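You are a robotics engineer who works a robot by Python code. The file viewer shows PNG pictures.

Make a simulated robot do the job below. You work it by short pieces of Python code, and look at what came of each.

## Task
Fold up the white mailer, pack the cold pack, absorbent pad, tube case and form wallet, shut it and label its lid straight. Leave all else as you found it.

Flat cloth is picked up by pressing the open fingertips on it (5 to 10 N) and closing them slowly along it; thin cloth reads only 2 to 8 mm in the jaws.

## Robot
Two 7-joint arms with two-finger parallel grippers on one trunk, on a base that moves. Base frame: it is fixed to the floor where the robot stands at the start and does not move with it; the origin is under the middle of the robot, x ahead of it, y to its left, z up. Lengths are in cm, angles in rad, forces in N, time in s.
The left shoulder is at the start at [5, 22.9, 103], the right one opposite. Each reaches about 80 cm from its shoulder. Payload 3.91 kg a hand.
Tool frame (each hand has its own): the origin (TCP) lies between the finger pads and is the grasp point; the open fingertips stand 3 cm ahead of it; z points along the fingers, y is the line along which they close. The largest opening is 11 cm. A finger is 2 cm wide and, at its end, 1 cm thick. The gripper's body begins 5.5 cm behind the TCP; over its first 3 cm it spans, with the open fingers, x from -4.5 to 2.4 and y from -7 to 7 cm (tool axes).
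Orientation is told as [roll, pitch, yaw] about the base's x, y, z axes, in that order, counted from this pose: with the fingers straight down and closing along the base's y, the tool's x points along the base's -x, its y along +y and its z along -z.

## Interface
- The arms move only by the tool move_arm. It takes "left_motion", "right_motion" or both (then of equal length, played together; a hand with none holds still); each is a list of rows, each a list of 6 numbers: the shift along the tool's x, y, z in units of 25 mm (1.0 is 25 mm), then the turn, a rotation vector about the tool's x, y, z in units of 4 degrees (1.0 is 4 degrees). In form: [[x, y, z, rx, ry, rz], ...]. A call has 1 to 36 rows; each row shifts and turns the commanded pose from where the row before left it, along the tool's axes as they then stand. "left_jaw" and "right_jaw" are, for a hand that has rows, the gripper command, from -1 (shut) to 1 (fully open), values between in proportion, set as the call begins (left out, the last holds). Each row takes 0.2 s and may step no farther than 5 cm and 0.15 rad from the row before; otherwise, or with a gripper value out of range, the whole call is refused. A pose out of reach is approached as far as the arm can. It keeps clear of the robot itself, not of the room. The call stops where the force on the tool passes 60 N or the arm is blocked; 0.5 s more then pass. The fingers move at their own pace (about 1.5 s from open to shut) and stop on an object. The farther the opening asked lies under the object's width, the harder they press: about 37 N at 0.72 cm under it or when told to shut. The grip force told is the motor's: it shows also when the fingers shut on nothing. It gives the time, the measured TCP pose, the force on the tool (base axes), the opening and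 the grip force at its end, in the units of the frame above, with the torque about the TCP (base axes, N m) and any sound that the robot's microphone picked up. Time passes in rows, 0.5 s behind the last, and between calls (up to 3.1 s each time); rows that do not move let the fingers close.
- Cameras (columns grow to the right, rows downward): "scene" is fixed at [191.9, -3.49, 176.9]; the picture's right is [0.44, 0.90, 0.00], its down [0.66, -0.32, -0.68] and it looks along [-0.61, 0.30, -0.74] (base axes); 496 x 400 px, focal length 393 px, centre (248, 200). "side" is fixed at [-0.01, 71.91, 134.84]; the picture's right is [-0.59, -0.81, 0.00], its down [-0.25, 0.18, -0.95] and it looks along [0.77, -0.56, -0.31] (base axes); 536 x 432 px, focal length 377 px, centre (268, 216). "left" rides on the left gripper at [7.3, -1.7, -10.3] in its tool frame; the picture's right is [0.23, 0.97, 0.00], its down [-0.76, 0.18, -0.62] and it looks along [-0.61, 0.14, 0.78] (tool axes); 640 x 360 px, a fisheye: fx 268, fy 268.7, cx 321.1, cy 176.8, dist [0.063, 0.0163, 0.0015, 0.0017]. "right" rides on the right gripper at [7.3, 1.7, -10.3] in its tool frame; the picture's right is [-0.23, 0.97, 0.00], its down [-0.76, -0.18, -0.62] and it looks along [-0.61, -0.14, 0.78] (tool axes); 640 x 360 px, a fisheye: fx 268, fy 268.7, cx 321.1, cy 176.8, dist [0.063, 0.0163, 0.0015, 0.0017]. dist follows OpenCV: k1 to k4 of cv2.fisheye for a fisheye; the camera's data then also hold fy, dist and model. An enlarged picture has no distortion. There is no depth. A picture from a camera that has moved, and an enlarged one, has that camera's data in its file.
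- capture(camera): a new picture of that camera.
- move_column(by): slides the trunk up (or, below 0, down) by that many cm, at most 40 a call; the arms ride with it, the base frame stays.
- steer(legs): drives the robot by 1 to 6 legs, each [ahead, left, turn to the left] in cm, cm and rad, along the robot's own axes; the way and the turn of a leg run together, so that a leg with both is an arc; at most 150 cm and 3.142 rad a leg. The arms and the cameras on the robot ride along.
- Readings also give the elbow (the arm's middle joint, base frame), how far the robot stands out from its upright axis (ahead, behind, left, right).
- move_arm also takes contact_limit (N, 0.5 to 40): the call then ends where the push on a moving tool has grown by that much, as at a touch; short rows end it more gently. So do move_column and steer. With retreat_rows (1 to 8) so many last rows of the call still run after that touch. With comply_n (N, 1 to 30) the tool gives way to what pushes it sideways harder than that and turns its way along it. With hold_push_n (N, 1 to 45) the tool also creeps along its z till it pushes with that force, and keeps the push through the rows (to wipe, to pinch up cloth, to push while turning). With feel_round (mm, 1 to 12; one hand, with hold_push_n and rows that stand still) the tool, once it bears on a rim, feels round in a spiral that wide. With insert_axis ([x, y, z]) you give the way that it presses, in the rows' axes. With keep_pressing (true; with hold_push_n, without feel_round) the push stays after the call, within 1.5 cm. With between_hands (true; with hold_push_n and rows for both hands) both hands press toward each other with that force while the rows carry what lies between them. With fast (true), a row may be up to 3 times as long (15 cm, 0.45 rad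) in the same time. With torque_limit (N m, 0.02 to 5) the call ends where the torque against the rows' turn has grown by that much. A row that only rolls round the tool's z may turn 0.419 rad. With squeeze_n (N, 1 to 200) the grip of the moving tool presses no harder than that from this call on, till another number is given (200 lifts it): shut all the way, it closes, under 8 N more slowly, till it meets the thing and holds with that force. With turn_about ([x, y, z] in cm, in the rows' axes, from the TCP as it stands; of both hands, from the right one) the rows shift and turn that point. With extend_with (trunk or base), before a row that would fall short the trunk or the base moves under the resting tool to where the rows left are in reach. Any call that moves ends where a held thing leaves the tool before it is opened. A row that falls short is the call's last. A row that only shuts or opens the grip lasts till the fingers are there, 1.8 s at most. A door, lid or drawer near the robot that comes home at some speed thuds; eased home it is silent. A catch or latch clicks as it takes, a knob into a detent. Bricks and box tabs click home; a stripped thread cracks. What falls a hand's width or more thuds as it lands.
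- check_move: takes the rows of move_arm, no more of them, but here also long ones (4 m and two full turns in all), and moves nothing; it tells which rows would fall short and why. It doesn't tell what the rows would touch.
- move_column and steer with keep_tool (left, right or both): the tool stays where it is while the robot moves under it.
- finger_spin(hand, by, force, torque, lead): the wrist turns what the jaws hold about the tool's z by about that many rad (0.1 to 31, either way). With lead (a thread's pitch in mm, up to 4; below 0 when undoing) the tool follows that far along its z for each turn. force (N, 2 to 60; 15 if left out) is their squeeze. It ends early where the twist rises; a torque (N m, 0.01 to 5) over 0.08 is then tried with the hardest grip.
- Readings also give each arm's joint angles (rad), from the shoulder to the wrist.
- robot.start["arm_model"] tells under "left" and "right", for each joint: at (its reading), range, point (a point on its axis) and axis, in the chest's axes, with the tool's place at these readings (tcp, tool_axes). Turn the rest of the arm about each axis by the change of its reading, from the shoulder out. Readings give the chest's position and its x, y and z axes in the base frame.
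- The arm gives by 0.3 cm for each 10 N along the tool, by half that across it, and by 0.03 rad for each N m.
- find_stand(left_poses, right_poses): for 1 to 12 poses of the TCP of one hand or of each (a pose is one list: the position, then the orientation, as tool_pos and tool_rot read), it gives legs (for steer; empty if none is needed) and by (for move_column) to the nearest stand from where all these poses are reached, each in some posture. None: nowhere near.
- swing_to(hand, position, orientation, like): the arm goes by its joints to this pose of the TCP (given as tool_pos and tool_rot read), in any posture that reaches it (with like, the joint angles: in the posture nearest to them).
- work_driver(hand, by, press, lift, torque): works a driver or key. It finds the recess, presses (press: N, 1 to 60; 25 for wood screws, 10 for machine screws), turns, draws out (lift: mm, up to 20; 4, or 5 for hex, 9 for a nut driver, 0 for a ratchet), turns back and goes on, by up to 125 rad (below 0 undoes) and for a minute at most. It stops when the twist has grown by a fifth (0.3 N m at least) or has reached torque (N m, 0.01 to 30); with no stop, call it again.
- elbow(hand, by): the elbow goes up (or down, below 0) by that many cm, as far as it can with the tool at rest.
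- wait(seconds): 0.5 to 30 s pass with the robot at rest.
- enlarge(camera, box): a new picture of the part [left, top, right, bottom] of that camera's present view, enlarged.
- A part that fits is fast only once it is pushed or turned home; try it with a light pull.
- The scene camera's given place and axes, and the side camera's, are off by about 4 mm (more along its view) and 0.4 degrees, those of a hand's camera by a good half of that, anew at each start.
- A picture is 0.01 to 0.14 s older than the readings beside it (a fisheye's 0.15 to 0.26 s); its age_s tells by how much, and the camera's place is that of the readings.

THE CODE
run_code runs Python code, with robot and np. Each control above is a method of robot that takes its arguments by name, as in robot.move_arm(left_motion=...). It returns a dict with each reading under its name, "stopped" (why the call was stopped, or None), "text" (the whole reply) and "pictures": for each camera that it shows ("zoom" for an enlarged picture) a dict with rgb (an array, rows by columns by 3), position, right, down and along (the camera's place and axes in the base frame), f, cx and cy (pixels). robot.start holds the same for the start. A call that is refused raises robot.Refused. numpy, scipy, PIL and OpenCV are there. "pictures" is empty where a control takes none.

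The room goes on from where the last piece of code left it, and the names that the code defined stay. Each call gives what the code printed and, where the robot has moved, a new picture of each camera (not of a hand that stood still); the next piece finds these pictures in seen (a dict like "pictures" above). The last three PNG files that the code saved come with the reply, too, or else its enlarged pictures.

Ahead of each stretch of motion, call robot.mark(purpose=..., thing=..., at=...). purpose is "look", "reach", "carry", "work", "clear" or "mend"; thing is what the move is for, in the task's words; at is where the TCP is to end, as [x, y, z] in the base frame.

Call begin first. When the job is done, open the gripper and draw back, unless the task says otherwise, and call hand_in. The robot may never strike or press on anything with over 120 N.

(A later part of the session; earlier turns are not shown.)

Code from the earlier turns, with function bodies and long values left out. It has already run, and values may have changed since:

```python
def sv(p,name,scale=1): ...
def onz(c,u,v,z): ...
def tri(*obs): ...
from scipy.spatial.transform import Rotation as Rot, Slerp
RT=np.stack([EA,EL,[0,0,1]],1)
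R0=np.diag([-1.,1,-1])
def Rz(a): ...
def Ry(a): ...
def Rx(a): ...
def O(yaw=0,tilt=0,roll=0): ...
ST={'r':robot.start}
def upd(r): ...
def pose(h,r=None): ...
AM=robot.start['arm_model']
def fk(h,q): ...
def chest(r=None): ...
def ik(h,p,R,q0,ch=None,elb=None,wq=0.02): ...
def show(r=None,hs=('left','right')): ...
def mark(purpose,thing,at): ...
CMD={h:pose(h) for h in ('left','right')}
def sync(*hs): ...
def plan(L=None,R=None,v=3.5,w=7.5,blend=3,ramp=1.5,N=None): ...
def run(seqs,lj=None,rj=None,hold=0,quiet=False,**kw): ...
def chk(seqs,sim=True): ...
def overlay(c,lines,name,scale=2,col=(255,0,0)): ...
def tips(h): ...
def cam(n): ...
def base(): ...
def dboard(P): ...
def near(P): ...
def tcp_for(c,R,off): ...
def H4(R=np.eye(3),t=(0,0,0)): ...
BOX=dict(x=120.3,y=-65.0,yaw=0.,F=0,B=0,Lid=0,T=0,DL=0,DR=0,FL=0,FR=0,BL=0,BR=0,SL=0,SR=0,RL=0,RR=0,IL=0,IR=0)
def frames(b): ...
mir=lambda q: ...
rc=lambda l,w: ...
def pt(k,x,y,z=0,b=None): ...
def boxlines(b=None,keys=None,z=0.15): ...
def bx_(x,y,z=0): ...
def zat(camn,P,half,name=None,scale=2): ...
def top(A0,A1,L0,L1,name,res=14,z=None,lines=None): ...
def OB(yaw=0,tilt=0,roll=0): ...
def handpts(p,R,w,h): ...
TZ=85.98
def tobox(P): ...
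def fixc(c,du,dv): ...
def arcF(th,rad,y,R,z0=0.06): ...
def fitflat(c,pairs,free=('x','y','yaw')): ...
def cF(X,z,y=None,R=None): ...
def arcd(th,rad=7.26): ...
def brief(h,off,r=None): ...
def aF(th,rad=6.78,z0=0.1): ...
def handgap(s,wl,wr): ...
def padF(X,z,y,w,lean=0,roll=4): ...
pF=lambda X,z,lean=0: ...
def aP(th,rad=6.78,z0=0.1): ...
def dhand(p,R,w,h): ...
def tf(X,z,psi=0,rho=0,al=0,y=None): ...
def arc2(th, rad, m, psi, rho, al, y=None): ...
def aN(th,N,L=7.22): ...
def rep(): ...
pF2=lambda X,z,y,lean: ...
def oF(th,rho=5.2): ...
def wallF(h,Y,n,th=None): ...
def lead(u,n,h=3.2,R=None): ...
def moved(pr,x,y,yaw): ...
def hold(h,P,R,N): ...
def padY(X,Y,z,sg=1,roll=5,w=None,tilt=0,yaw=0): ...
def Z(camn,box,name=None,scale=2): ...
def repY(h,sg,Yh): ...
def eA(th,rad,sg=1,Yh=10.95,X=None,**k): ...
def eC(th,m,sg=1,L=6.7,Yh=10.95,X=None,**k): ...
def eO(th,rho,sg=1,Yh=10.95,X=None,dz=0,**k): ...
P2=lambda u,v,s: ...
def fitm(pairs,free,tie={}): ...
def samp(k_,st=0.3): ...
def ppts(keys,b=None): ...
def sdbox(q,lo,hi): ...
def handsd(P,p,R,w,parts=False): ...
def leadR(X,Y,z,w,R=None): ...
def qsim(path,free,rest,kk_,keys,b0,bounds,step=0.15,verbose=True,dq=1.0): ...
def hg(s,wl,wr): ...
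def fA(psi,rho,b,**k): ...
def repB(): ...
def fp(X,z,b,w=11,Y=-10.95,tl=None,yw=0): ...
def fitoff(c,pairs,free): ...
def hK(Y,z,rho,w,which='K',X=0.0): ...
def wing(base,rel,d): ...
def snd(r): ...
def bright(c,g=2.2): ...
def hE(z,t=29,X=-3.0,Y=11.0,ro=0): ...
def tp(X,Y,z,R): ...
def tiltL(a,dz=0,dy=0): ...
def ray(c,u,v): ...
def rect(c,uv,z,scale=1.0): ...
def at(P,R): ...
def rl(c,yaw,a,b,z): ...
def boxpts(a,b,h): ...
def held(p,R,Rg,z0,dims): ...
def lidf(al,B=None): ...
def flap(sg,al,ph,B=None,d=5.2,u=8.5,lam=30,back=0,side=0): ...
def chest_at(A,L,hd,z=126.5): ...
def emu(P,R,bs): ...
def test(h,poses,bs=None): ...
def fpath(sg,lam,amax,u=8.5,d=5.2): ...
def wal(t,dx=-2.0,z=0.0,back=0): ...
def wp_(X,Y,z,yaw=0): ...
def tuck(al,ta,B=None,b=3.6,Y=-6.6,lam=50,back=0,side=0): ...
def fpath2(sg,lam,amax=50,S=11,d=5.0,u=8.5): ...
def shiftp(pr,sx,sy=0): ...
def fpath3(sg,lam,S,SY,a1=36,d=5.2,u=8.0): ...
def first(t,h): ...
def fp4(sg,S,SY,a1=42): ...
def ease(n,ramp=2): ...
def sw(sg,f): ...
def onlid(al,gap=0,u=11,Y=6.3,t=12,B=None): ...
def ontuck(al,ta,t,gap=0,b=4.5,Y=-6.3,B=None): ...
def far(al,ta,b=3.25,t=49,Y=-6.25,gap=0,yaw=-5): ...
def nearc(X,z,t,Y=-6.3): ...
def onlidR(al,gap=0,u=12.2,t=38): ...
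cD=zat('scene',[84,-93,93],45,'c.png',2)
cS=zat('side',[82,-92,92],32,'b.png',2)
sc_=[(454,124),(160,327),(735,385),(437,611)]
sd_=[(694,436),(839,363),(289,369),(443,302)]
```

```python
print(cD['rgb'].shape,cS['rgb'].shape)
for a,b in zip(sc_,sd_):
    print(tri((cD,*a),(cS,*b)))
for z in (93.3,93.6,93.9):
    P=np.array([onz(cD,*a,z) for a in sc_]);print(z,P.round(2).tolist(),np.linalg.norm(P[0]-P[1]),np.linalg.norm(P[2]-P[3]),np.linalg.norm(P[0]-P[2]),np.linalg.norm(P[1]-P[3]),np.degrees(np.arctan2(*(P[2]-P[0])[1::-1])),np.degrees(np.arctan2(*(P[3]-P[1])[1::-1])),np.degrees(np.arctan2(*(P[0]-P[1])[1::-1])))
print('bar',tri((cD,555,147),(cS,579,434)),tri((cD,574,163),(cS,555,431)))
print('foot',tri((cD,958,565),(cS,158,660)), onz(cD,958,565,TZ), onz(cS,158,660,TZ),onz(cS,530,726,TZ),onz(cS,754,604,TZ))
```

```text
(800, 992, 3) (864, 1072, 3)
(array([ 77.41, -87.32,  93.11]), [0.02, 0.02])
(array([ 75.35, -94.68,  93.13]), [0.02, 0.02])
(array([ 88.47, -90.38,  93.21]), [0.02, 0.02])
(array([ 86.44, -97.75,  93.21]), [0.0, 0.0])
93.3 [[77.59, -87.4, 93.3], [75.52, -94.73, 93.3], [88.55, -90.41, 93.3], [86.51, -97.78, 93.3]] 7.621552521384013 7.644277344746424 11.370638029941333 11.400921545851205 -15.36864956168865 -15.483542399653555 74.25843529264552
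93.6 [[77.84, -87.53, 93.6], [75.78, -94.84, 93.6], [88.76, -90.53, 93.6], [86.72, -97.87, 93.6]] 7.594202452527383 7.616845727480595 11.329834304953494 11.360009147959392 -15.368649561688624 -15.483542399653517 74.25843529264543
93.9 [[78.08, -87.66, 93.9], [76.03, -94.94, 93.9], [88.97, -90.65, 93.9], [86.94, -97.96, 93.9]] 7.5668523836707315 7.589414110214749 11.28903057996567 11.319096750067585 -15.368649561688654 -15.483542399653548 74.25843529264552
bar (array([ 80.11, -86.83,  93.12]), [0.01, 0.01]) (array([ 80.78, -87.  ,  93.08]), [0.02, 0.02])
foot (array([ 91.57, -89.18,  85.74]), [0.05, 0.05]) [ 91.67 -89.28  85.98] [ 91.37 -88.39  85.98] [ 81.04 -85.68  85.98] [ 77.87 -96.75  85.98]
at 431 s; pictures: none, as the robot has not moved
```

```python
LAB=dict(z=93.42,hd=-15.5,len=11.36,wid=7.61)
P=np.array([onz(cD,*a,LAB['z']) for a in sc_]);LAB['near']=P[:2].mean(0);LAB['c']=P.mean(0);print(LAB)
def H(hd,pitch,side,roll=0):
    "level hand: heading hd, fingers pitched down by pitch, jaws vertical, camera to the left (side=+1) or right (-1)"
    M=np.array([[0,side,0],[0,0,side],[1,0,0]],float).T
    return Rz(hd)@Ry(pitch)@Rx(roll)@M
print(H(0,10,1),np.linalg.det(H(0,10,1)))
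rng=np.random.default_rng(0)
def sols(h,p,R,ch=None,n=60):
    rg=np.array(AM[h]['range']);out=[]
    for i in range(n):
        q0=rng.uniform(rg[:,0],rg[:,1]);q,e,pts=ik(h,p,R,q0,ch,wq=0.003)
        if e<0.05: out.append((q,pts,np.min(np.r_[q-rg[:,0],rg[:,1]-q])))
    return out
for side in (1,-1):
    R=H(LAB['hd'],10,side);p=tcp_for(LAB['near']+Rz(LAB['hd'])@[1.7,0,0],R,[0,0,3])
    print('side',side,p)
    S=sols('right',p,R);S.sort(key=lambda s:s[1][3][0])
    for q,pts,m in S:
        if m>0.08: print('  q',q,'elb',pts[3].round(0),'wr',pts[5].round(0),'m %.2f'%m)
print(pts[1])
```

```text
{'z': 93.42, 'hd': -15.5, 'len': 11.36, 'wid': 7.61, 'near': array([ 76.66, -91.11,  93.42]), 'c': array([ 82.14, -92.63,  93.42])}
[[ 0.    0.17  0.98]
 [ 1.    0.    0.  ]
 [ 0.    0.98 -0.17]] 1.0000000000000002
side 1 [ 75.45 -90.78  93.94]
  q [-0.9   0.23  0.46  2.07 -2.72 -0.1  -1.47] elb [ 30. -77. 107.] wr [ 57. -86.  97.] m 0.14
  q [-0.88  0.2   0.48  2.07  0.    0.09  2.07] elb [ 31. -76. 106.] wr [ 57. -86.  97.] m 0.27
  q [-0.86  0.15  0.51  2.07 -0.62  0.11  2.65] elb [ 31. -74. 106.] wr [ 57. -86.  97.] m 0.30
  q [-0.85  0.14  0.52  2.07  2.43 -0.12 -0.4 ] elb [ 31. -74. 105.] wr [ 57. -86.  97.] m 0.30
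  q [-0.84  0.13  0.53  2.07 -0.79  0.12  2.81] elb [ 31. -74. 105.] wr [ 57. -86.  97.] m 0.19
  q [-0.96  1.45 -0.4   2.07 -1.22 -1.34 -2.19] elb [  50. -100.  123.] wr [ 57. -86.  97.] m 0.19
  q [-0.49  1.51 -0.9   2.07  1.96  1.4   0.98] elb [  52. -100.  123.] wr [ 57. -86.  97.] m 0.44
  q [ 0.05  1.52 -1.47  2.07  1.98  1.43  1.  ] elb [  53. -100.  124.] wr [ 57. -86.  97.] m 0.44
  q [ 0.12  1.52 -1.53  2.07  1.98  1.44  1.  ] elb [  53. -100.  124.] wr [ 57. -86.  97.] m 0.44
  q [ 0.32  1.52 -1.75  2.07 -1.16 -1.45 -2.14] elb [  54. -100.  124.] wr [ 57. -86.  97.] m 0.44
  q [ 0.48  1.52 -1.91  2.07  1.99  1.45  1.  ] elb [  54. -100.  124.] wr [ 57. -86.  97.] m 0.44
  q [ 0.55  1.52 -1.98  2.07  1.99  1.46  1.01] elb [  54. -100.  124.] wr [ 57. -86.  97.] m 0.44
  q [ 0.74  1.51 -2.17  2.07 -1.15 -1.47 -2.13] elb [  54. -100.  124.] wr [ 57. -86.  97.] m 0.39
  q [ 0.89  1.5  -2.33  2.07  2.    1.48  1.02] elb [  55. -100.  124.] wr [ 57. -86.  97.] m 0.24
  q [ 0.95  1.5  -2.4   2.07 -1.14 -1.48 -2.12] elb [  55. -100.  124.] wr [ 57. -86.  97.] m 0.16
  q [ 0.84 -0.25  2.28  2.07  0.81 -1.91 -0.31] elb [ 74. -63. 106.] wr [ 57. -86.  97.] m 0.10
side -1 [ 75.45 -90.78  93.94]
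  q [-0.91  0.26  0.45  2.07  0.68  0.11 -1.72] elb [ 30. -78. 107.] wr [ 57. -86.  97.] m 0.24
  q [-0.87  0.18  0.49  2.07 -0.26  0.09 -0.83] elb [ 31. -75. 106.] wr [ 57. -86.  97.] m 0.28
  q [-0.87  0.17  0.5   2.07 -0.35  0.1  -0.74] elb [ 31. -75. 106.] wr [ 57. -86.  97.] m 0.28
  q [-0.87  0.17  0.5   2.07  2.76 -0.1   2.43] elb [ 31. -75. 106.] wr [ 57. -86.  97.] m 0.10
  q [-0.87  0.17  0.5   2.07 -0.39  0.1  -0.7 ] elb [ 31. -75. 106.] wr [ 57. -86.  97.] m 0.29
  q [-0.85  0.14  0.52  2.07 -0.66  0.11 -0.44] elb [ 31. -74. 106.] wr [ 57. -86.  97.] m 0.30
  q [-0.85  0.14  0.52  2.07 -0.71  0.12 -0.4 ] elb [ 31. -74. 105.] wr [ 57. -86.  97.] m 0.30
  q [-0.81  0.07  0.57  2.07 -1.11  0.19 -0.05] elb [ 32. -72. 104.] wr [ 57. -86.  97.] m 0.35
  q [-0.45 -0.32  0.95  2.07 -1.64  0.72  0.19] elb [ 41. -61.  99.] wr [ 57. -86.  97.] m 0.09
  q [-0.67  1.5  -0.72  2.07 -1.19 -1.39  0.98] elb [  52. -100.  123.] wr [ 57. -86.  97.] m 0.44
  q [ 2.67  1.63  2.22  2.07  1.96  1.4  -2.16] elb [  52. -100.  123.] wr [ 57. -86.  97.] m 0.30
  q [-0.38  1.51 -1.02  2.07  1.96  1.41 -2.16] elb [  52. -100.  123.] wr [ 57. -86.  97.] m 0.44
  q [-0.29  1.52 -1.11  2.07 -1.17 -1.41  0.99] elb [  53. -100.  123.] wr [ 57. -86.  97.] m 0.44
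  q [-0.26  1.52 -1.14  2.07 -1.17 -1.42  0.99] elb [  53. -100.  123.] wr [ 57. -86.  97.] m 0.44
  q [-0.24  1.52 -1.17  2.07  1.97  1.42 -2.15] elb [  53. -100.  123.] wr [ 57. -86.  97.] m 0.44
  q [ 0.19  1.52 -1.6   2.07 -1.16 -1.44  1.  ] elb [  53. -100.  124.] wr [ 57. -86.  97.] m 0.44
  q [ 0.25  1.52 -1.67  2.07 -1.16 -1.44  1.  ] elb [  53. -100.  124.] wr [ 57. -86.  97.] m 0.44
  q [ 0.26  1.52 -1.68  2.07  1.98  1.44 -2.14] elb [  53. -100.  124.] wr [ 57. -86.  97.] m 0.44
  q [ 0.27  1.52 -1.69  2.07  1.98  1.44 -2.14] elb [  53. -100.  124.] wr [ 57. -86.  97.] m 0.44
  q [ 0.43  1.52 -1.86  2.07  1.99  1.45 -2.14] elb [  54. -100.  124.] wr [ 57. -86.  97.] m 0.44
  q [ 0.63  1.52 -2.06  2.07 -1.15 -1.46  1.01] elb [  54. -100.  124.] wr [ 57. -86.  97.] m 0.44
  q [ 0.67  1.51 -2.1   2.07  1.99  1.46 -2.13] elb [  54. -100.  124.] wr [ 57. -86.  97.] m 0.44
  q [ 0.67  1.51 -2.1   2.07 -1.15 -1.46  1.01] elb [  54. -100.  124.] wr [ 57. -86.  97.] m 0.44
  q [ 0.81  1.51 -2.25  2.07 -1.14 -1.47  1.01] elb [  54. -100.  124.] wr [ 57. -86.  97.] m 0.32
  q [ 0.84  1.51 -2.28  2.07 -1.14 -1.47  1.01] elb [  55. -100.  124.] wr [ 57. -86.  97.] m 0.29
  q [ 0.86  1.51 -2.3   2.07 -1.14 -1.48  1.02] elb [  55. -100.  124.] wr [ 57. -86.  97.] m 0.26
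  q [ 0.94  1.5  -2.38  2.07 -1.14 -1.48  1.02] elb [  55. -100.  124.] wr [ 57. -86.  97.] m 0.18
  q [ 1.02  1.49 -2.47  2.07 -1.13 -1.49  1.02] elb [  55. -100.  124.] wr [ 57. -86.  97.] m 0.09
[ 52.68 -68.85 127.01]
at 431 s; pictures: none, as the robot has not moved
```

```python
def obst(P):
    P=np.atleast_2d(P)
    return np.array([sdbox(P,(67,-104,80),(144,-23,TZ)).min(),sdbox(P,(-40,-125,80),(47.6,-73,90.3)).min(),sdbox(P,(-1.5,-125,90),(37.8,-89,131)).min(),(P[:,1]+113).min(),
      sdbox((P-LAB['c'])@Rz(LAB['hd']),(-5.7,-5.8,-8),(9.2,5.8,0)).min(),sdbox(P,(97.8,-59.6,TZ),(112.3,-37,TZ+7.7)).min()])
def armobst(h,q,w=2,ch=None):
    cp,cR=ch or chest();p,R,pts=fk(h,q);p=cR@p+cp;R=cR@R;pts=pts@cR.T+cp;s=np.linspace(0,1,10)[:,None]
    arm=np.concatenate([pts[1]+s*(pts[3]-pts[1]),pts[3]+s*(pts[5]-pts[3])]);hd=pts[5]+s*(p-R[:,2]*10-pts[5])
    return p,R,pts,np.minimum(obst(arm)-6,obst(hd)-4.5),obst(dhand(p,R,w,h))
RL_=H(LAB['hd'],10,-1);U_=Rz(LAB['hd'])
pre=(tcp_for(LAB['near']+U_@[-2.0,0,0.6],RL_,[0,0,3]),RL_)
qn=np.array(ST['r']['right_joint angles']);p0,R0_=pose('right')
lift=(np.array([92,-64,106.]),R0_)
ql,e,_=ik('right',*lift,qn);print(ql,e)
for name,q0 in (('back',[-0.85,0.14,0.52,2.07,-0.7,0.12,-0.4]),('out',[0.4,1.52,-1.8,2.07,-1.15,-1.45,1.0])):
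    qt,e,pts=ik('right',*pre,np.array(q0));print(name,qt,e)
    for u in np.linspace(0,1,9):
        p,R,pts,a,b=armobst('right',ql+u*(qt-ql));print('  tcp',p.round(0),'z',R[:,2].round(1),'elb',pts[3].round(0),a.round(0),b.round(0))
```

```text
[ 1.98  0.8  -2.27  2.3  -2.37  1.1   1.76] 0.0016938407270537818
back [-0.94  0.03  0.57  2.12 -0.7   0.21 -0.43] 0.000604235570297279
  tcp [ 92. -64. 106.] z [ 0.6  0.  -0.8] elb [ 74. -90. 135.] [23. 31. 19. 17. 26. 19.] [17. 41. 43. 43. 23. 11.]
  tcp [ 85. -52. 103.] z [ 0.3  0.3 -0.9] elb [ 78. -87. 128.] [21. 31. 19. 20. 26. 19.] [13. 39. 45. 49. 29. 12.]
  tcp [ 78. -42. 105.] z [ 0.   0.7 -0.7] elb [ 78. -85. 119.] [22. 30. 19. 22. 19. 23.] [15. 40. 47. 52. 35. 20.]
  tcp [ 74. -37. 112.] z [-0.2  0.9 -0.4] elb [ 75. -82. 110.] [18. 26. 19. 25. 11. 25.] [22. 41. 47. 54. 35. 24.]
  tcp [ 77. -37. 118.] z [-0.1  1.   0.1] elb [ 68. -80. 103.] [11. 18. 19. 27.  9. 23.] [26. 39. 47. 53. 32. 25.]
  tcp [ 84. -44. 120.] z [0.2 0.9 0.4] elb [ 59. -78.  98.] [ 8.  8. 18. 29. 14. 20.] [21. 35. 44. 46. 26. 20.]
  tcp [ 89. -57. 113.] z [0.7 0.6 0.4] elb [ 49. -76.  97.] [10.  1. 11. 31. 14. 17.] [14. 27. 38. 38. 15. 15.]
  tcp [ 86. -73. 102.] z [1.  0.2 0.2] elb [ 38. -73. 100.] [ 7.  3. 10. 30.  8. 23.] [ 8. 17. 27. 28.  2. 16.]
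  tcp [ 72. -90.  95.] z [ 0.9 -0.3 -0.2] elb [ 29. -71. 107.] [ 7.  3.  5. 21. 11. 40.] [ 4.  4. 11. 16.  2. 38.]
out [ 0.33  1.53 -1.87  2.12 -1.22 -1.55  1.  ] 0.00038639342933395225
  tcp [ 92. -64. 106.] z [ 0.6  0.  -0.8] elb [ 74. -90. 135.] [23. 31. 19. 17. 26. 19.] [17. 41. 43. 43. 23. 11.]
  tcp [ 86. -60. 100.] z [ 0.3  0.3 -0.9] elb [ 73. -92. 130.] [18. 31. 19. 15. 23. 17.] [10. 36. 42. 42. 21. 10.]
  tcp [ 82. -56.  97.] z [ 0.2  0.6 -0.8] elb [ 71. -94. 126.] [15. 31. 18. 13. 19. 17.] [ 8. 32. 40. 39. 20. 15.]
  tcp [ 79. -55.  97.] z [ 0.2  0.8 -0.6] elb [ 68. -95. 123.] [12. 28. 17. 12. 14. 18.] [ 8. 28. 37. 37. 16. 15.]
  tcp [ 80. -56.  97.] z [ 0.4  0.9 -0.3] elb [ 65. -97. 121.] [10. 23. 16. 10. 11. 19.] [ 8. 24. 33. 34. 12. 16.]
  tcp [ 81. -61.  97.] z [ 0.6  0.8 -0.2] elb [ 61. -98. 120.] [ 8. 18. 14.  9.  9. 21.] [ 6. 18. 28. 31.  9. 14.]
  tcp [ 80. -69.  95.] z [ 0.9  0.5 -0.2] elb [ 58. -99. 120.] [ 6. 12. 12.  8.  9. 26.] [ 4. 12. 23. 28.  5. 17.]
  tcp [ 77. -80.  94.] z [ 1.   0.1 -0.2] elb [ 55. -99. 122.] [ 5.  8. 11.  8.  7. 32.] [ 3.  7. 17. 23.  5. 26.]
  tcp [ 72. -90.  95.] z [ 0.9 -0.3 -0.2] elb [  53. -100.  124.] [ 7.  4.  9.  7. 11. 40.] [ 4.  4. 11. 16.  2. 38.]
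at 431 s; pictures: none, as the robot has not moved
```

```python
def simarm(h,s,q=None,ch=None,every=3,w=2):
    q=np.array(ST['r'][h+'_joint angles']) if q is None else q
    for i,(p,R) in enumerate(s):
        q,e,pts=ik(h,p,R,q,ch)
        if i%every==every-1 or i==len(s)-1:
            _,_,_,a,b=armobst(h,q,w,ch);print('  ',i,'tcp',p.round(0),'q',q.round(1),'e %.1f'%e,'elb',pts[3].round(0),a.round(0),b.round(0))
    return q
for side in (-1,1):
  for pit in (10,25):
    R=H(LAB['hd'],pit,side);pre=(tcp_for(LAB['near']+U_@[-2.0,0,0.6],R,[0,0,3]),R)
    s=plan(R=[(p0+[-1,0,4],R0_),(pre[0]+[0,6,6],R),pre])
    print('side',side,'pitch',pit);chk(s,False)
    if pit==10: simarm('right',s['right'])
```

```text
side -1 pitch 10
20 rows: right hand would fall short: row 6, 7, 8, 9, 10, 11, 12, 13, 14, 15, 16, 17, 18, 19 (row 6: joint 3, 5 at its end (1 is at the shoulder); short by 1.6 cm and 0.07 rad; another posture of the arm reaches the last pose; with extend_with the robot looks for a place from which the rows are in reach)
   2 tcp [ 96. -57. 100.] q [ 1.7  0.5 -2.2  2.1 -2.5  1.1  2. ] e 0.0 elb [ 80. -83. 130.] [17. 31. 19. 24. 27. 12.] [11. 41. 49. 50. 27.  3.]
   5 tcp [ 91. -63. 100.] q [ 1.9  0.5 -2.6  2.3 -2.9  1.2  2.8] e 1.2 elb [ 79. -83. 135.] [17. 31. 19. 24. 23. 16.] [11. 33. 41. 43. 21.  7.]
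   8 tcp [ 85. -69. 100.] q [ 1.9  0.7 -2.6  2.5 -2.9  1.4  3. ] e 5.6 elb [ 77. -88. 133.] [18. 29. 19. 19. 20. 20.] [13. 30. 36. 38. 17. 12.]
   11 tcp [ 80. -74. 100.] q [ 1.8  1.1 -2.5  2.5 -2.9  1.4  3. ] e 10.5 elb [ 68. -96. 130.] [18. 29. 17. 11. 16. 23.] [12. 30. 33. 32. 13. 17.]
   14 tcp [ 75. -80. 100.] q [ 1.9  2.6 -2.6  2.5 -2.9  0.2  2. ] e 6.2 elb [ 29. -87. 117.] [15. 15. -4. 20. 13. 36.] [13. 17. 16. 19.  6. 30.]
   17 tcp [ 72. -87.  98.] q [ 1.7  2.6 -2.6  2.4 -1.5 -0.3  0.8] e 5.1 elb [ 28. -87. 121.] [14. 11. -4. 20. 13. 42.] [11. 13. 11. 16.  5. 37.]
   19 tcp [ 72. -90.  95.] q [ 1.8  2.6 -2.6  2.2 -1.8 -0.2  1.1] e 5.4 elb [ 28. -87. 119.] [11.  9. -5. 18. 11. 43.] [ 8. 10. 11. 12.  3. 40.]
side -1 pitch 25
19 rows: right hand would fall short: row 7, 8, 9, 10, 11, 12, 13, 14, 15, 16, 17 (row 7: joint 3, 5 at its end (1 is at the shoulder); short by 2.3 cm and 0.105 rad; another posture of the arm reaches the last pose; with extend_with the robot looks for a place from which the rows are in reach)
side 1 pitch 10
18 rows: right hand would fall short: row 9, 10, 11, 12, 13, 14, 15, 16, 17 (row 9: joint 3, 5 at its end (1 is at the shoulder); short by 3.0 cm and 0.122 rad; another posture of the arm reaches the last pose; with extend_with the robot looks for a place from which the rows are in reach)
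   2 tcp [ 96. -57. 100.] q [ 1.8  0.4 -2.3  2.  -2.4  1.2  1.9] e 0.0 elb [ 81. -81. 132.] [17. 31. 19. 26. 29. 12.] [11. 42. 50. 50. 27.  3.]
   5 tcp [ 90. -64. 100.] q [ 1.9  0.5 -2.5  2.3 -2.6  1.4  1.8] e 0.0 elb [ 80. -82. 134.] [16. 31. 19. 25. 23. 16.] [11. 33. 42. 44. 21.  8.]
   8 tcp [ 84. -71. 100.] q [ 1.7  0.6 -2.6  2.5 -2.9  1.8  1.6] e 1.6 elb [ 79. -85. 129.] [16. 25. 19. 22. 18. 22.] [11. 26. 34. 39. 16. 16.]
   11 tcp [ 78. -77. 100.] q [ 1.6  0.7 -2.6  2.5 -2.9  2.   1.3] e 7.5 elb [ 77. -88. 126.] [15. 23. 19. 19. 16. 24.] [11. 24. 33. 35. 11. 22.]
   14 tcp [ 72. -84. 100.] q [ 1.6  0.9 -2.6  2.5 -2.9  2.   1. ] e 14.6 elb [ 74. -92. 126.] [14. 22. 19. 15. 13. 26.] [10. 22. 31. 31.  5. 23.]
   17 tcp [ 72. -90.  95.] q [ 1.4  0.9 -2.6  2.3 -2.9  2.   1.1] e 16.8 elb [ 73. -91. 121.] [ 7. 17. 19. 16.  8. 26.] [ 4. 19. 31. 26. -0. 21.]
side 1 pitch 25
17 rows: right hand would fall short: row 9, 10, 11, 12, 13, 14, 15, 16, 17 (row 9: joint 3, 4, 5 at its end (1 is at the shoulder); short by 3.4 cm and 0.122 rad; another posture of the arm reaches the last pose; with extend_with the robot looks for a place from which the rows are in reach)
at 431 s; pictures: scene, side
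```

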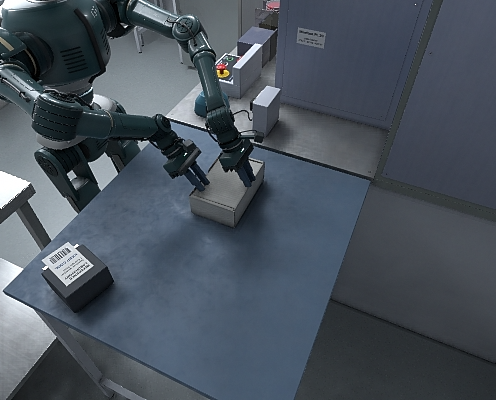

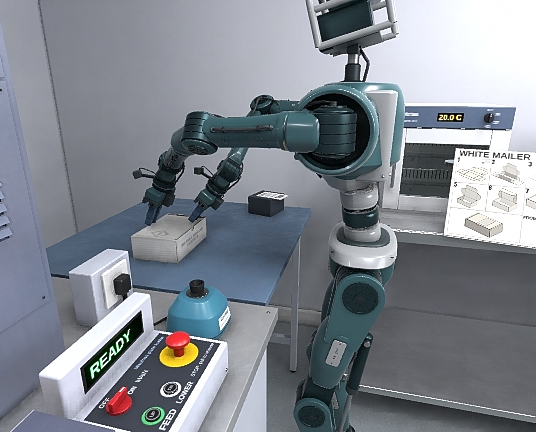

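```python
def lab(a,l,u): return LAB['near']+U_@np.array([a,l,u],float)
RL_=H(LAB['hd'],6,-1)
grip=at(lab(1.75,0,0),RL_)
qg,e,pts=ik('right',*grip,np.array([0.4,1.5,-1.8,2.07,-1.15,-1.45,1.0]));print(qg,e,pts[3])
# family of postures at the grip pose
for A_ in (48,51,54,57,60,64):
    q,e,pts=ik('right',*grip,qg,elb=np.array([A_*1.0+0,-100,123]),wq=0.0005);print(A_,q,'%.2f'%e,pts[3].round(1))
pre=at(lab(0.0,9,3.5),H(LAB['hd']+6,8,-1))
for A_ in (52,55,58,62):
    q,e,pts=ik('right',*pre,qg,elb=np.array([A_*1.0+0,-100,123]),wq=0.0005);print(A_,q,'%.2f'%e,pts[3].round(1))
```

```text
[ 0.38  1.47 -1.82  2.02 -1.19 -1.53  1.02] 0.0003749002465519186 [ 54.14 -99.52 122.25]
48 [-0.88  1.37 -0.45  2.02 -1.3  -1.34  0.96] 0.00 [ 48.6 -99.1 121.2]
51 [-0.52  1.45 -0.86  2.02 -1.25 -1.43  0.98] 0.00 [ 51.3 -99.4 121.8]
54 [ 0.36  1.47 -1.8   2.02 -1.2  -1.52  1.02] 0.00 [ 54.1 -99.5 122.2]
57 [ 1.01  1.42 -2.52  2.02 -1.14 -1.62  1.06] 0.00 [ 56.9 -99.3 122.5]
60 [ 1.06  1.41 -2.57  2.02 -1.13 -1.63  1.06] 0.00 [ 57.3 -99.3 122.6]
64 [ 1.06  1.41 -2.57  2.02 -1.13 -1.63  1.06] 0.00 [ 57.3 -99.3 122.6]
52 [-0.21  1.45 -1.17  2.28 -1.24 -1.44  0.72] 0.00 [ 52.4 -99.4 121.3]
55 [ 0.56  1.45 -1.98  2.28 -1.2  -1.53  0.75] 0.00 [ 55.2 -99.4 121.8]
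58 [ 1.05  1.39 -2.51  2.28 -1.16 -1.62  0.79] 0.00 [ 57.9 -99.1 122.2]
62 [ 1.1   1.37 -2.57  2.28 -1.15 -1.63  0.79] 0.00 [ 58.5 -99.  122.3]
at 431 s; pictures: none, as the robot has not moved
```

```python
pre=at(lab(-0.3,9,5),H(LAB['hd']+8,10,-1))
qp,e,pts=ik('right',*pre,np.array([0.7,1.45,-2.15,2.28,-1.2,-1.55,0.75]));print(qp,e,pts[3])
for lift in [(np.array([96,-61,104.]),R0_),(np.array([97,-66,104.]),O(-180,-45)),(np.array([100,-68,104.]),O(-190,-52))]:
    s=plan(R=[(p0+[-.3,0,3],R0_),lift]);chk(s,False);ql=simarm('right',s['right'],every=99)
    for u in np.linspace(0,1,9):
        p,R,pts,a,b=armobst('right',ql+u*(qp-ql));print('    tcp',p.round(0),'z',R[:,2].round(1),'elb',pts[3].round(0),a.round(0),b.round(0))
sv_=dict(CMD);CMD['right']=pre
RPl=H(BOX['yaw'],12,-1)
s=plan(R=[at(lab(0.5,3,0.3),RL_),grip,(grip[0]+[0,0,7],H(LAB['hd'],10,-1)),tp(-5,-8,15,RPl),tp(-4,-2,9,RPl)]);simarm('right',s['right'],qp,every=2);CMD.update(sv_)
```

```text
[ 0.73  1.53 -2.13  2.34 -1.21 -1.44  0.75] 0.0006814145857772428 [ 53.89 -99.77 124.2 ]
5 rows: every row is in reach
   4 tcp [ 96. -61. 104.] q [ 1.9  0.6 -2.2  2.1 -2.3  1.   1.8] e 0.0 elb [ 78. -86. 134.] [21. 31. 19. 21. 28. 15.] [15. 43. 48. 46. 25.  7.]
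    tcp [ 96. -61. 104.] z [ 0.6  0.  -0.8] elb [ 78. -86. 134.] [21. 31. 19. 21. 28. 15.] [15. 43. 48. 46. 25.  7.]
    tcp [ 89. -58.  98.] z [ 0.3  0.3 -0.9] elb [ 76. -89. 130.] [17. 31. 19. 18. 24. 13.] [ 9. 39. 46. 44. 23.  6.]
    tcp [ 84. -55.  96.] z [ 0.2  0.6 -0.8] elb [ 74. -91. 127.] [14. 31. 19. 16. 19. 15.] [ 6. 34. 43. 41. 21. 13.]
    tcp [ 80. -54.  97.] z [ 0.1  0.8 -0.6] elb [ 71. -94. 124.] [12. 29. 18. 13. 15. 17.] [ 8. 30. 39. 38. 17. 14.]
    tcp [ 79. -54.  99.] z [ 0.3  0.9 -0.4] elb [ 68. -96. 122.] [12. 25. 17. 11. 13. 19.] [ 9. 26. 34. 36. 13. 16.]
    tcp [ 80. -58. 100.] z [ 0.5  0.8 -0.2] elb [ 64. -97. 121.] [11. 20. 15. 10. 12. 21.] [ 9. 20. 30. 34. 13. 16.]
    tcp [ 81. -64. 100.] z [ 0.8  0.6 -0.1] elb [ 60. -98. 121.] [10. 16. 14.  9. 12. 24.] [ 9. 16. 26. 31.  8. 15.]
    tcp [ 80. -73.  99.] z [ 1.   0.3 -0.1] elb [ 57. -99. 122.] [10. 12. 12.  8. 10. 28.] [ 8. 12. 22. 28.  7. 20.]
    tcp [ 76. -82.  99.] z [ 1.  -0.1 -0.2] elb [  54. -100.  124.] [10.  9. 10.  7. 10. 34.] [ 8. 10. 16. 22.  4. 29.]
6 rows: every row is in reach
   5 tcp [ 97. -66. 104.] q [ 1.9  0.8 -2.3  2.2 -2.6  1.   1.8] e 0.0 elb [ 75. -90. 133.] [21. 31. 19. 17. 24. 16.] [15. 41. 45. 41. 21.  9.]
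    tcp [ 97. -66. 104.] z [ 0.7 -0.  -0.7] elb [ 75. -90. 133.] [21. 31. 19. 17. 24. 16.] [15. 41. 45. 41. 21.  9.]
    tcp [ 90. -63.  98.] z [ 0.4  0.3 -0.9] elb [ 73. -92. 129.] [16. 31. 19. 15. 20. 14.] [ 8. 37. 43. 40. 19.  6.]
    tcp [ 84. -59.  95.] z [ 0.2  0.6 -0.8] elb [ 71. -94. 126.] [13. 31. 18. 13. 17. 15.] [ 6. 32. 40. 37. 17. 12.]
    tcp [ 80. -57.  96.] z [ 0.2  0.8 -0.6] elb [ 69. -95. 124.] [12. 27. 17. 12. 14. 18.] [ 7. 29. 36. 36. 15. 15.]
    tcp [ 78. -56.  98.] z [ 0.3  0.9 -0.4] elb [ 66. -97. 122.] [11. 23. 16. 10. 12. 20.] [ 9. 24. 32. 34. 13. 18.]
    tcp [ 79. -59. 100.] z [ 0.5  0.8 -0.2] elb [ 62. -98. 122.] [11. 19. 15.  9. 11. 22.] [ 9. 19. 28. 32. 12. 17.]
    tcp [ 80. -65. 100.] z [ 0.8  0.6 -0.1] elb [ 59. -99. 122.] [10. 15. 13.  8. 12. 25.] [ 9. 15. 25. 30.  7. 16.]
    tcp [ 79. -73. 100.] z [ 1.   0.3 -0.1] elb [ 56. -99. 123.] [10. 12. 11.  8. 10. 29.] [ 8. 12. 21. 27.  8. 20.]
    tcp [ 76. -82.  99.] z [ 1.  -0.1 -0.2] elb [  54. -100.  124.] [10.  9. 10.  7. 10. 34.] [ 8. 10. 16. 22.  4. 29.]
7 rows: every row is in reach
   6 tcp [100. -68. 104.] q [ 1.8  0.8 -2.3  2.1 -2.7  1.1  2. ] e 0.0 elb [ 76. -89. 132.] [20. 31. 19. 18. 23. 14.] [15. 41. 47. 40. 20. 10.]
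    tcp [100. -68. 104.] z [ 0.8 -0.1 -0.6] elb [ 76. -89. 132.] [20. 31. 19. 18. 23. 14.] [15. 41. 47. 40. 20. 10.]
    tcp [ 93. -65.  96.] z [ 0.5  0.1 -0.8] elb [ 74. -91. 129.] [14. 31. 19. 16. 19. 12.] [ 7. 37. 44. 40. 17.  4.]
    tcp [ 85. -61.  93.] z [ 0.3  0.4 -0.9] elb [ 72. -93. 126.] [11. 31. 18. 14. 16. 13.] [ 3. 32. 41. 38. 16. 11.]
    tcp [ 80. -58.  93.] z [ 0.2  0.7 -0.7] elb [ 69. -95. 123.] [ 9. 27. 17. 12. 13. 17.] [ 4. 28. 37. 36. 14. 14.]
    tcp [ 78. -57.  96.] z [ 0.3  0.9 -0.4] elb [ 66. -96. 122.] [10. 23. 16. 11. 11. 20.] [ 6. 24. 33. 34. 12. 17.]
    tcp [ 78. -59.  98.] z [ 0.5  0.8 -0.2] elb [ 63. -98. 121.] [10. 19. 15.  9. 11. 22.] [ 7. 19. 28. 32. 12. 17.]
    tcp [ 79. -64.  99.] z [ 0.8  0.6 -0.1] elb [ 60. -99. 121.] [10. 15. 13.  8. 12. 25.] [ 8. 15. 25. 30.  7. 17.]
    tcp [ 79. -73.  99.] z [ 0.9  0.3 -0.1] elb [ 57. -99. 122.] [10. 12. 11.  8. 10. 29.] [ 8. 12. 21. 28.  7. 20.]
    tcp [ 76. -82.  99.] z [ 1.  -0.1 -0.2] elb [  54. -100.  124.] [10.  9. 10.  7. 10. 34.] [ 8. 10. 16. 22.  4. 29.]
   1 tcp [ 75. -85.  96.] q [ 0.7  1.5 -2.1  2.2 -1.2 -1.6  0.9] e 0.0 elb [ 55. -99. 122.] [ 7.  6. 11.  8.  9. 36.] [ 5.  6. 15. 20.  0. 32.]
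   3 tcp [ 75. -91.  96.] q [ 0.7  1.5 -2.1  2.1 -1.2 -1.5  1. ] e 0.0 elb [  54. -100.  124.] [ 6.  6. 10.  7.  7. 38.] [ 5.  6. 14. 16. -0. 36.]
   5 tcp [ 77. -88. 101.] q [ 0.7  1.7 -2.   2.3 -1.1 -1.3  0.9] e 0.0 elb [  51. -100.  128.] [12. 12.  7.  7.  9. 37.] [10. 12. 16. 18.  5. 34.]
   7 tcp [ 81. -83. 101.] q [ 0.8  1.5 -2.   2.4 -1.  -1.4  0.7] e 0.0 elb [  54. -100.  124.] [12. 14. 10.  7.  8. 31.] [10. 14. 21. 23.  6. 27.]
   9 tcp [ 84. -77. 101.] q [ 0.9  1.3 -1.9  2.4 -0.8 -1.4  0.5] e 0.0 elb [ 59. -99. 121.] [12. 17. 13.  8. 10. 25.] [11. 17. 26. 28.  8. 20.]
   11 tcp [ 88. -71. 101.] q [ 0.9  1.1 -1.9  2.3 -0.7 -1.5  0.4] e 0.0 elb [ 64. -96. 117.] [13. 21. 16. 11. 14. 20.] [11. 21. 32. 33. 10. 14.]
   13 tcp [ 92. -65. 101.] q [ 1.   0.9 -1.8  2.2 -0.6 -1.5  0.3] e 0.0 elb [ 69. -92. 115.] [13. 24. 18. 15. 13. 15.] [11. 25. 37. 38. 13.  8.]
   15 tcp [ 95. -59. 102.] q [ 1.   0.7 -1.7  2.1 -0.5 -1.5  0.2] e 0.0 elb [ 73. -88. 113.] [13. 27. 19. 19. 13. 11.] [11. 30. 43. 44. 19.  5.]
   17 tcp [ 98. -54.  99.] q [ 1.   0.5 -1.7  1.9 -0.5 -1.4  0.2] e 0.0 elb [ 76. -83. 111.] [10. 27. 19. 24. 12.  8.] [ 8. 33. 48. 49. 24.  3.]
   19 tcp [ 98. -50.  96.] q [ 0.9  0.4 -1.8  1.7 -0.5 -1.4  0.3] e 0.0 elb [ 76. -79. 109.] [ 7. 26. 19. 28. 11.  6.] [ 5. 34. 51. 52. 26. -1.]
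at 431 s; pictures: scene, side
```

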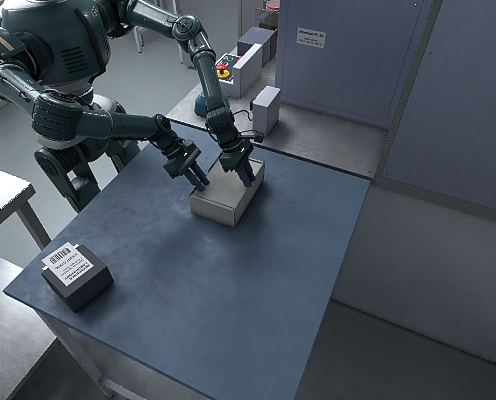

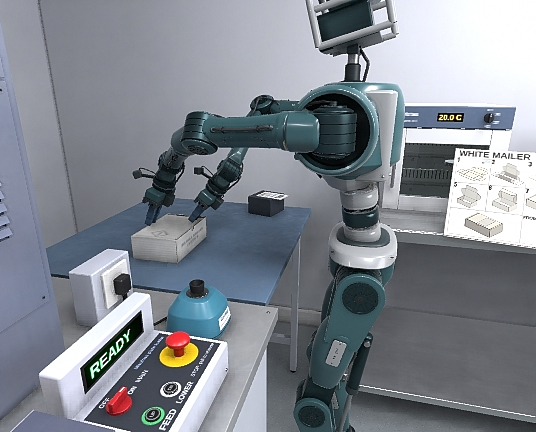

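```python
pl,Rl=pose('left');RLw=OB(180,-23)
waitL=tp(5.5,-1.0,17.5,RLw);liftR=(np.array([96,-61,104.]),R0_)
s=plan(L=[(pl+[0,0,0.6],CMD['left'][1],0.7),(waitL[0],waitL[1],2.6)],R=[(p0+[-.6,-0.4,2.5],R0_,1.2),(liftR[0],liftR[1],2.4)],blend=1.0)
print(hg(s,1.8,4.0));chk(s,False)
mark('clear','white mailer lid',liftR[0])
r=run(s,rj=4.0);print(snd(r))
c1=zat('side',bx_(0,0,5),50,'a.png',2);c2=zat('scene',bx_(0,0,5),50,'b.png',2)
```

```text
[4.  4.3 4.6 5.2 6.3 7.2 7.9 8.7 8.9]
9 rows: every row is in reach
t 433.3 stopped: None chest [ 47.86 -46.02 127.08] hd 0.2
  left tcp [109.09 -49.16 106.34] tip [110.25 -49.14 103.57] ytr [-179.36  -22.8    -0.06] F [-0.49 -0.76  0.9 ] M [-0.02 -0.01  0.01] w 1.79 0.1
     q [ 1.75 -0.07 -2.05  0.99 -1.51  1.07  1.1 ] elb [ 83.28 -26.95 131.58] clr [93.5 94.2 94.5 95.5]
  right tcp [ 95.93 -61.05 104.17] tip [ 97.78 -61.04 101.81] ytr [-179.25  -37.99    0.17] F [ 0.73 -0.21 -0.1 ] M [ 0.01  0.01 -0.02] w 4.01 0.1
     q [ 1.85  0.67 -2.19  2.12 -2.36  1.09  1.75] elb [ 77.58 -86.84 133.03] clr [93.5 94.2 94.5 95.5]
[]
at 433 s; pictures: scene, right, left, side, a.png, b.png
```

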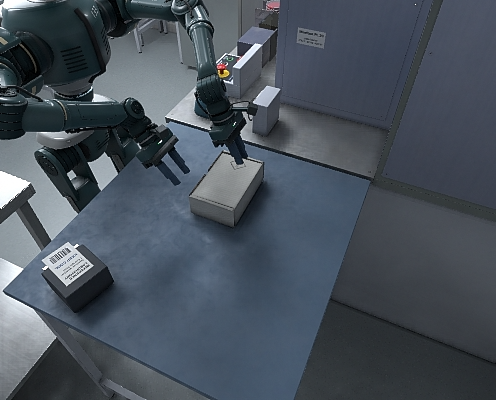

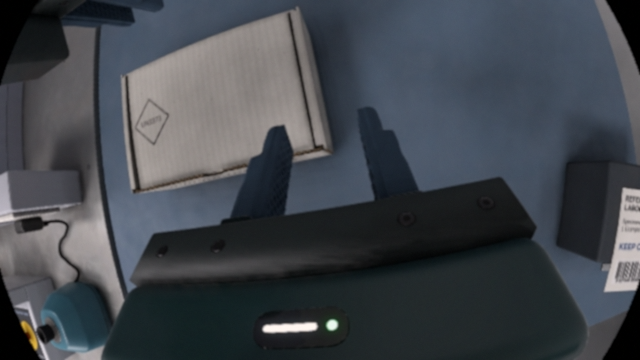

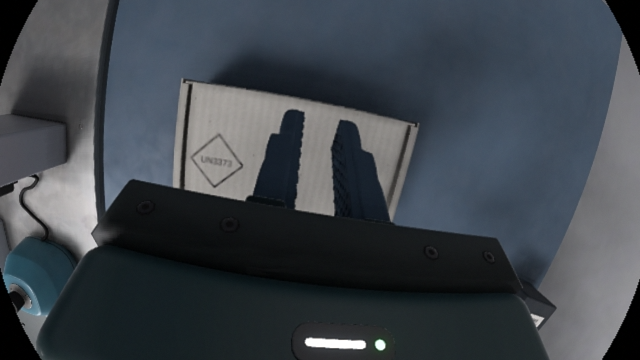

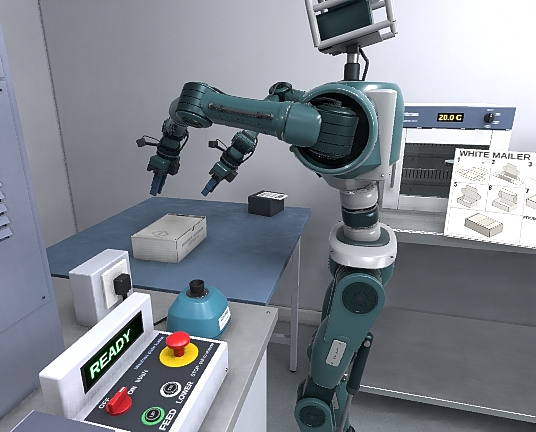

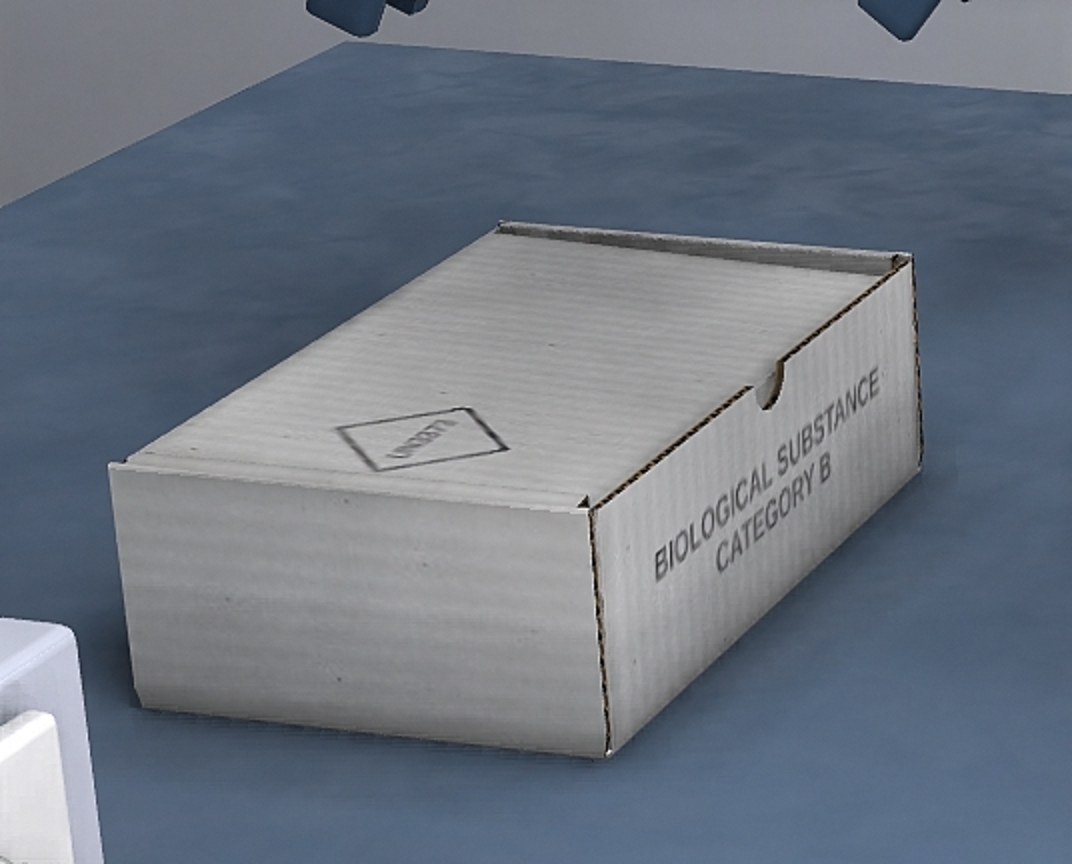

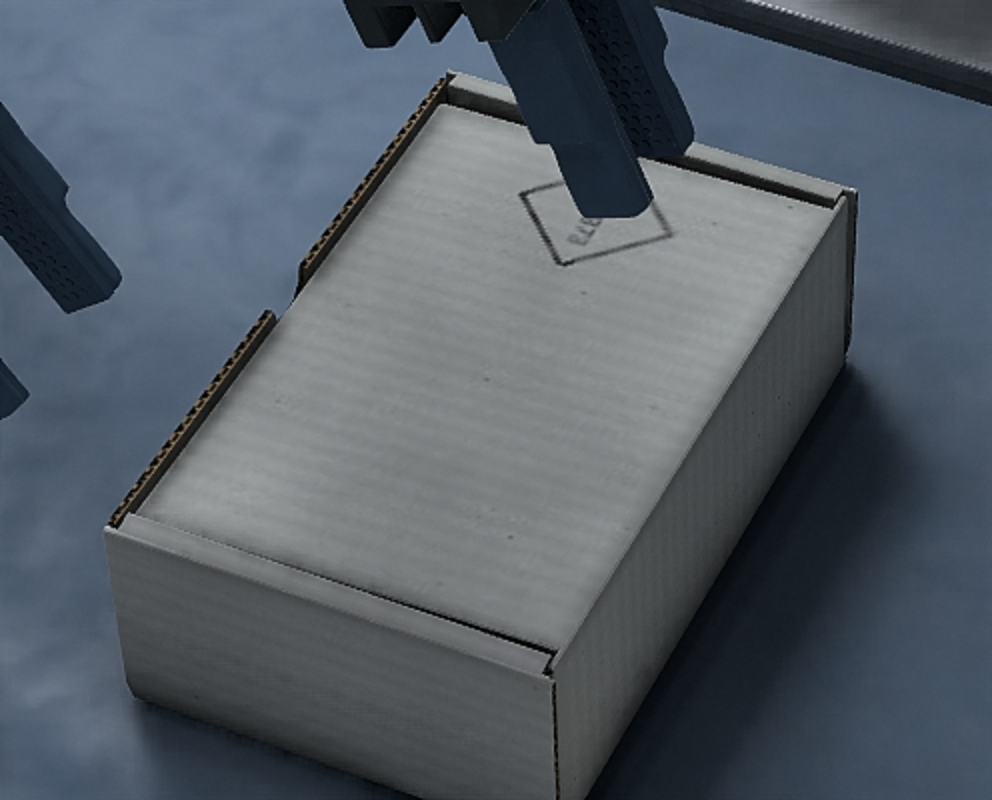

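```python
prs=[((450,70),(590,511)),((857,192),(108,464)),((551,677),(500,220)),((105,527),(914,254))]
C=[]
for a,b in prs:
    p,e=tri((c2,*a),(c1,*b));C.append(p);print(tobox(p),e,tobox(onz(c2,*a,TZ+7.6)))
print('diamond',tobox(tri((c2,563,265),(c1,469,407))[0]),tobox(tri((c2,520,194),(c1,508,449))[0]),tobox(tri((c2,672,236),(c1,335,428))[0]))
print('lid FL',[tobox(onz(c2,441,103,TZ+z)) for z in (6.8,7.0,7.2)])
print('lid BR',tobox(tri((c2,557,651),(c1,496,234))[0]),tobox(onz(c2,557,651,TZ+7.5)),'BL',tobox(onz(c2,833,209,TZ+7.5)))
fitm([(c2,('base',(x,y,0),uv)) for x,y,uv in []] or [],[]) if False else None
P=np.array([onz(c2,*a,TZ+7.6) for a,b in prs]);print(P.mean(0),np.degrees(np.arctan2(*((P[0]-P[3])[1::-1])))-90,np.degrees(np.arctan2(*((P[1]-P[2])[1::-1])))-90,np.degrees(np.arctan2(*((P[1]-P[0])[1::-1]))),np.degrees(np.arctan2(*((P[2]-P[3])[1::-1]))))
```

```text
[-7.52 11.61  7.26] [0.04, 0.04] [-7.29 11.27  7.6 ]
[ 7.17 11.6   7.26] [0.07, 0.07] [ 7.25 11.2   7.6 ]
[  7.14 -11.11   7.36] [0.04, 0.04] [  7.21 -11.32   7.6 ]
[ -7.5  -11.18   7.29] [0.06, 0.06] [ -7.27 -11.4    7.6 ]
diamond [-0.13  4.71  7.12] [-2.81  7.29  7.02] [2.58 7.34 7.19]
lid FL [array([-7.27, 10.48,  6.8 ]), array([-7.15, 10.27,  7.  ]), array([-7.04, 10.07,  7.2 ])]
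lid BR [  6.79 -10.07   7.23] [  6.9  -10.28   7.5 ] BL [ 6.83 10.25  7.5 ]
[105.   -48.39  93.58] 0.8460414651022603 0.6671348168969047 0.5337081010132741 1.1167750530142446
at 433 s; pictures: none, as the robot has not moved
```

```python
BOX.update(x=105.0,y=-48.39,yaw=0.78,B=90.0,Lid=92.0,T=88.0)
def toB(p,R): return [float(x) for x in RT@p],[float(x) for x in Rot.from_matrix(RT@R@R0.T).as_euler('xyz')]
pp,rr=toB(*pose('right'));print(np.round(pp,2),np.round(rr,3),ST['r']['right_tool_pos'],ST['r']['right_tool_rot'])
pre=at(lab(-0.8,8.5,3.5),H(LAB['hd']+6,9,-1))
qp,e,pts=ik('right',*pre,np.array([0.7,1.45,-2.15,2.28,-1.2,-1.55,0.75]));print(qp,e,pts[3])
ql=np.array(ST['r']['right_joint angles'])
for u in np.linspace(0,1,9):
    p,R,pts,a,b=armobst('right',ql+u*(qp-ql),4);print('    tcp',p.round(0),'elb',pts[3].round(0),a.round(0),b.round(0))
mark('reach','label',pre[0])
pp,rr=toB(*pre)
try:
    r=upd(robot.swing_to(hand='right',position=pp,orientation=rr,like=[float(x) for x in qp]));sync('right');show(r)
except robot.Refused as e: print('refused',e)
```

```text
[112.95  13.12 104.17] [ 0.    0.66 -2.45] [112.95, 13.12, 104.17] [0.003, 0.663, -2.446]
[ 0.7   1.46 -2.15  2.29 -1.21 -1.55  0.77] 7.587008633676854e-05 [ 55.48 -99.51 122.42]
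    tcp [ 96. -61. 104.] elb [ 78. -87. 133.] [21. 31. 19. 20. 28. 15.] [15. 43. 48. 46. 25.  7.]
    tcp [ 89. -58.  98.] elb [ 76. -89. 129.] [16. 31. 19. 18. 24. 13.] [ 8. 39. 46. 44. 23.  6.]
    tcp [ 84. -55.  96.] elb [ 74. -91. 126.] [13. 31. 19. 16. 19. 14.] [ 6. 34. 43. 41. 21. 12.]
    tcp [ 80. -53.  97.] elb [ 72. -93. 123.] [12. 29. 18. 14. 15. 16.] [ 6. 30. 39. 39. 17. 13.]
    tcp [ 79. -54.  98.] elb [ 68. -95. 121.] [11. 24. 17. 12. 12. 18.] [ 8. 25. 35. 37. 13. 15.]
    tcp [ 80. -57.  99.] elb [ 65. -97. 120.] [10. 20. 16. 10. 11. 20.] [ 8. 20. 30. 34. 12. 16.]
    tcp [ 81. -64.  99.] elb [ 62. -98. 120.] [ 9. 15. 14.  9. 12. 23.] [ 7. 15. 26. 32.  8. 15.]
    tcp [ 80. -73.  98.] elb [ 58. -99. 121.] [ 9. 11. 12.  8. 10. 28.] [ 6. 11. 21. 28.  7. 19.]
    tcp [ 75. -82.  97.] elb [  55. -100.  122.] [ 9.  8. 11.  7. 10. 34.] [ 7.  8. 15. 23.  2. 30.]
t 437.2 stopped: None chest [ 47.73 -45.95 126.72] hd 0.2
  left tcp [109.07 -49.18 106.26] tip [110.23 -49.17 103.49] ytr [-179.36  -22.8    -0.06] F [-0.36 -0.61  0.2 ] M [ 0.01 -0.02  0.01] w 1.79 0.2
     q [ 1.75 -0.07 -2.04  0.98 -1.5   1.08  1.1 ] elb [ 83.13 -26.89 131.34] clr [93.5 94.2 94.5 95.5]
  right tcp [ 75.3  -82.26  97.4 ] tip [ 78.23 -82.75  96.95] ytr [ 80.59   0.11 -81.3 ] F [-0.38 -0.47 -0.3 ] M [ 0.02 -0.03 -0.03] w 4.01 0.0
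     q [ 0.62  1.47 -2.07  2.29 -1.23 -1.54  0.76] elb [ 54.88 -99.51 122.26] clr [93.5 94.2 94.5 95.5]
at 437 s; pictures: scene, right, side
```

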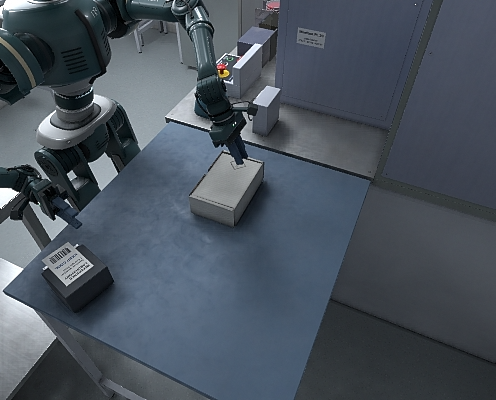

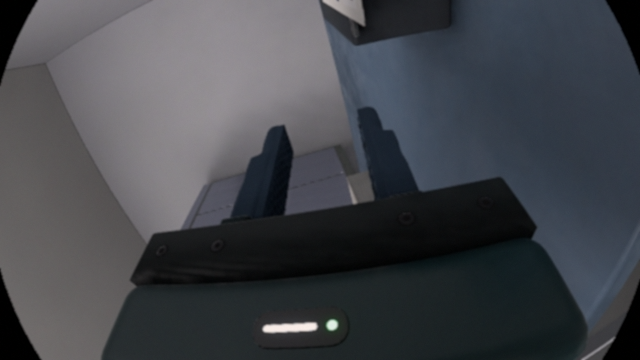

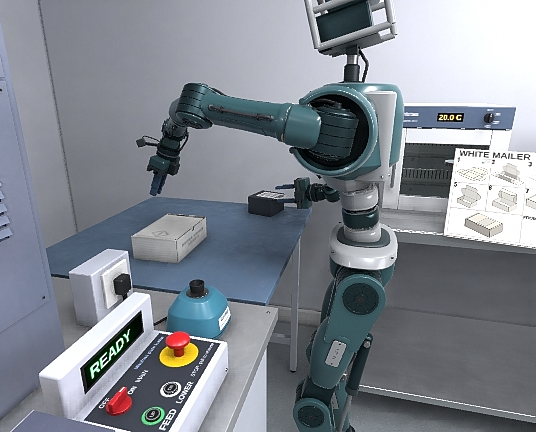

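```python
cr=Z('right',[270,0,470,112],'a.png',2)
labl=[[lab(0,3.8,0),lab(0,-3.8,0),lab(11.36,-3.8,0),lab(11.36,3.8,0),lab(0,3.8,0)]]
overlay(cr,labl,'a.png',1)
cs=zat('side',lab(0,3,0),40,'b.png',2);overlay(cs,labl+tips('right'),'b.png',1)
cc=zat('scene',lab(0,3,0),45,'c.png',2);overlay(cc,labl+tips('right'),'c.png',1)
```

```text
at 437 s; pictures: a.png, b.png, c.png
```

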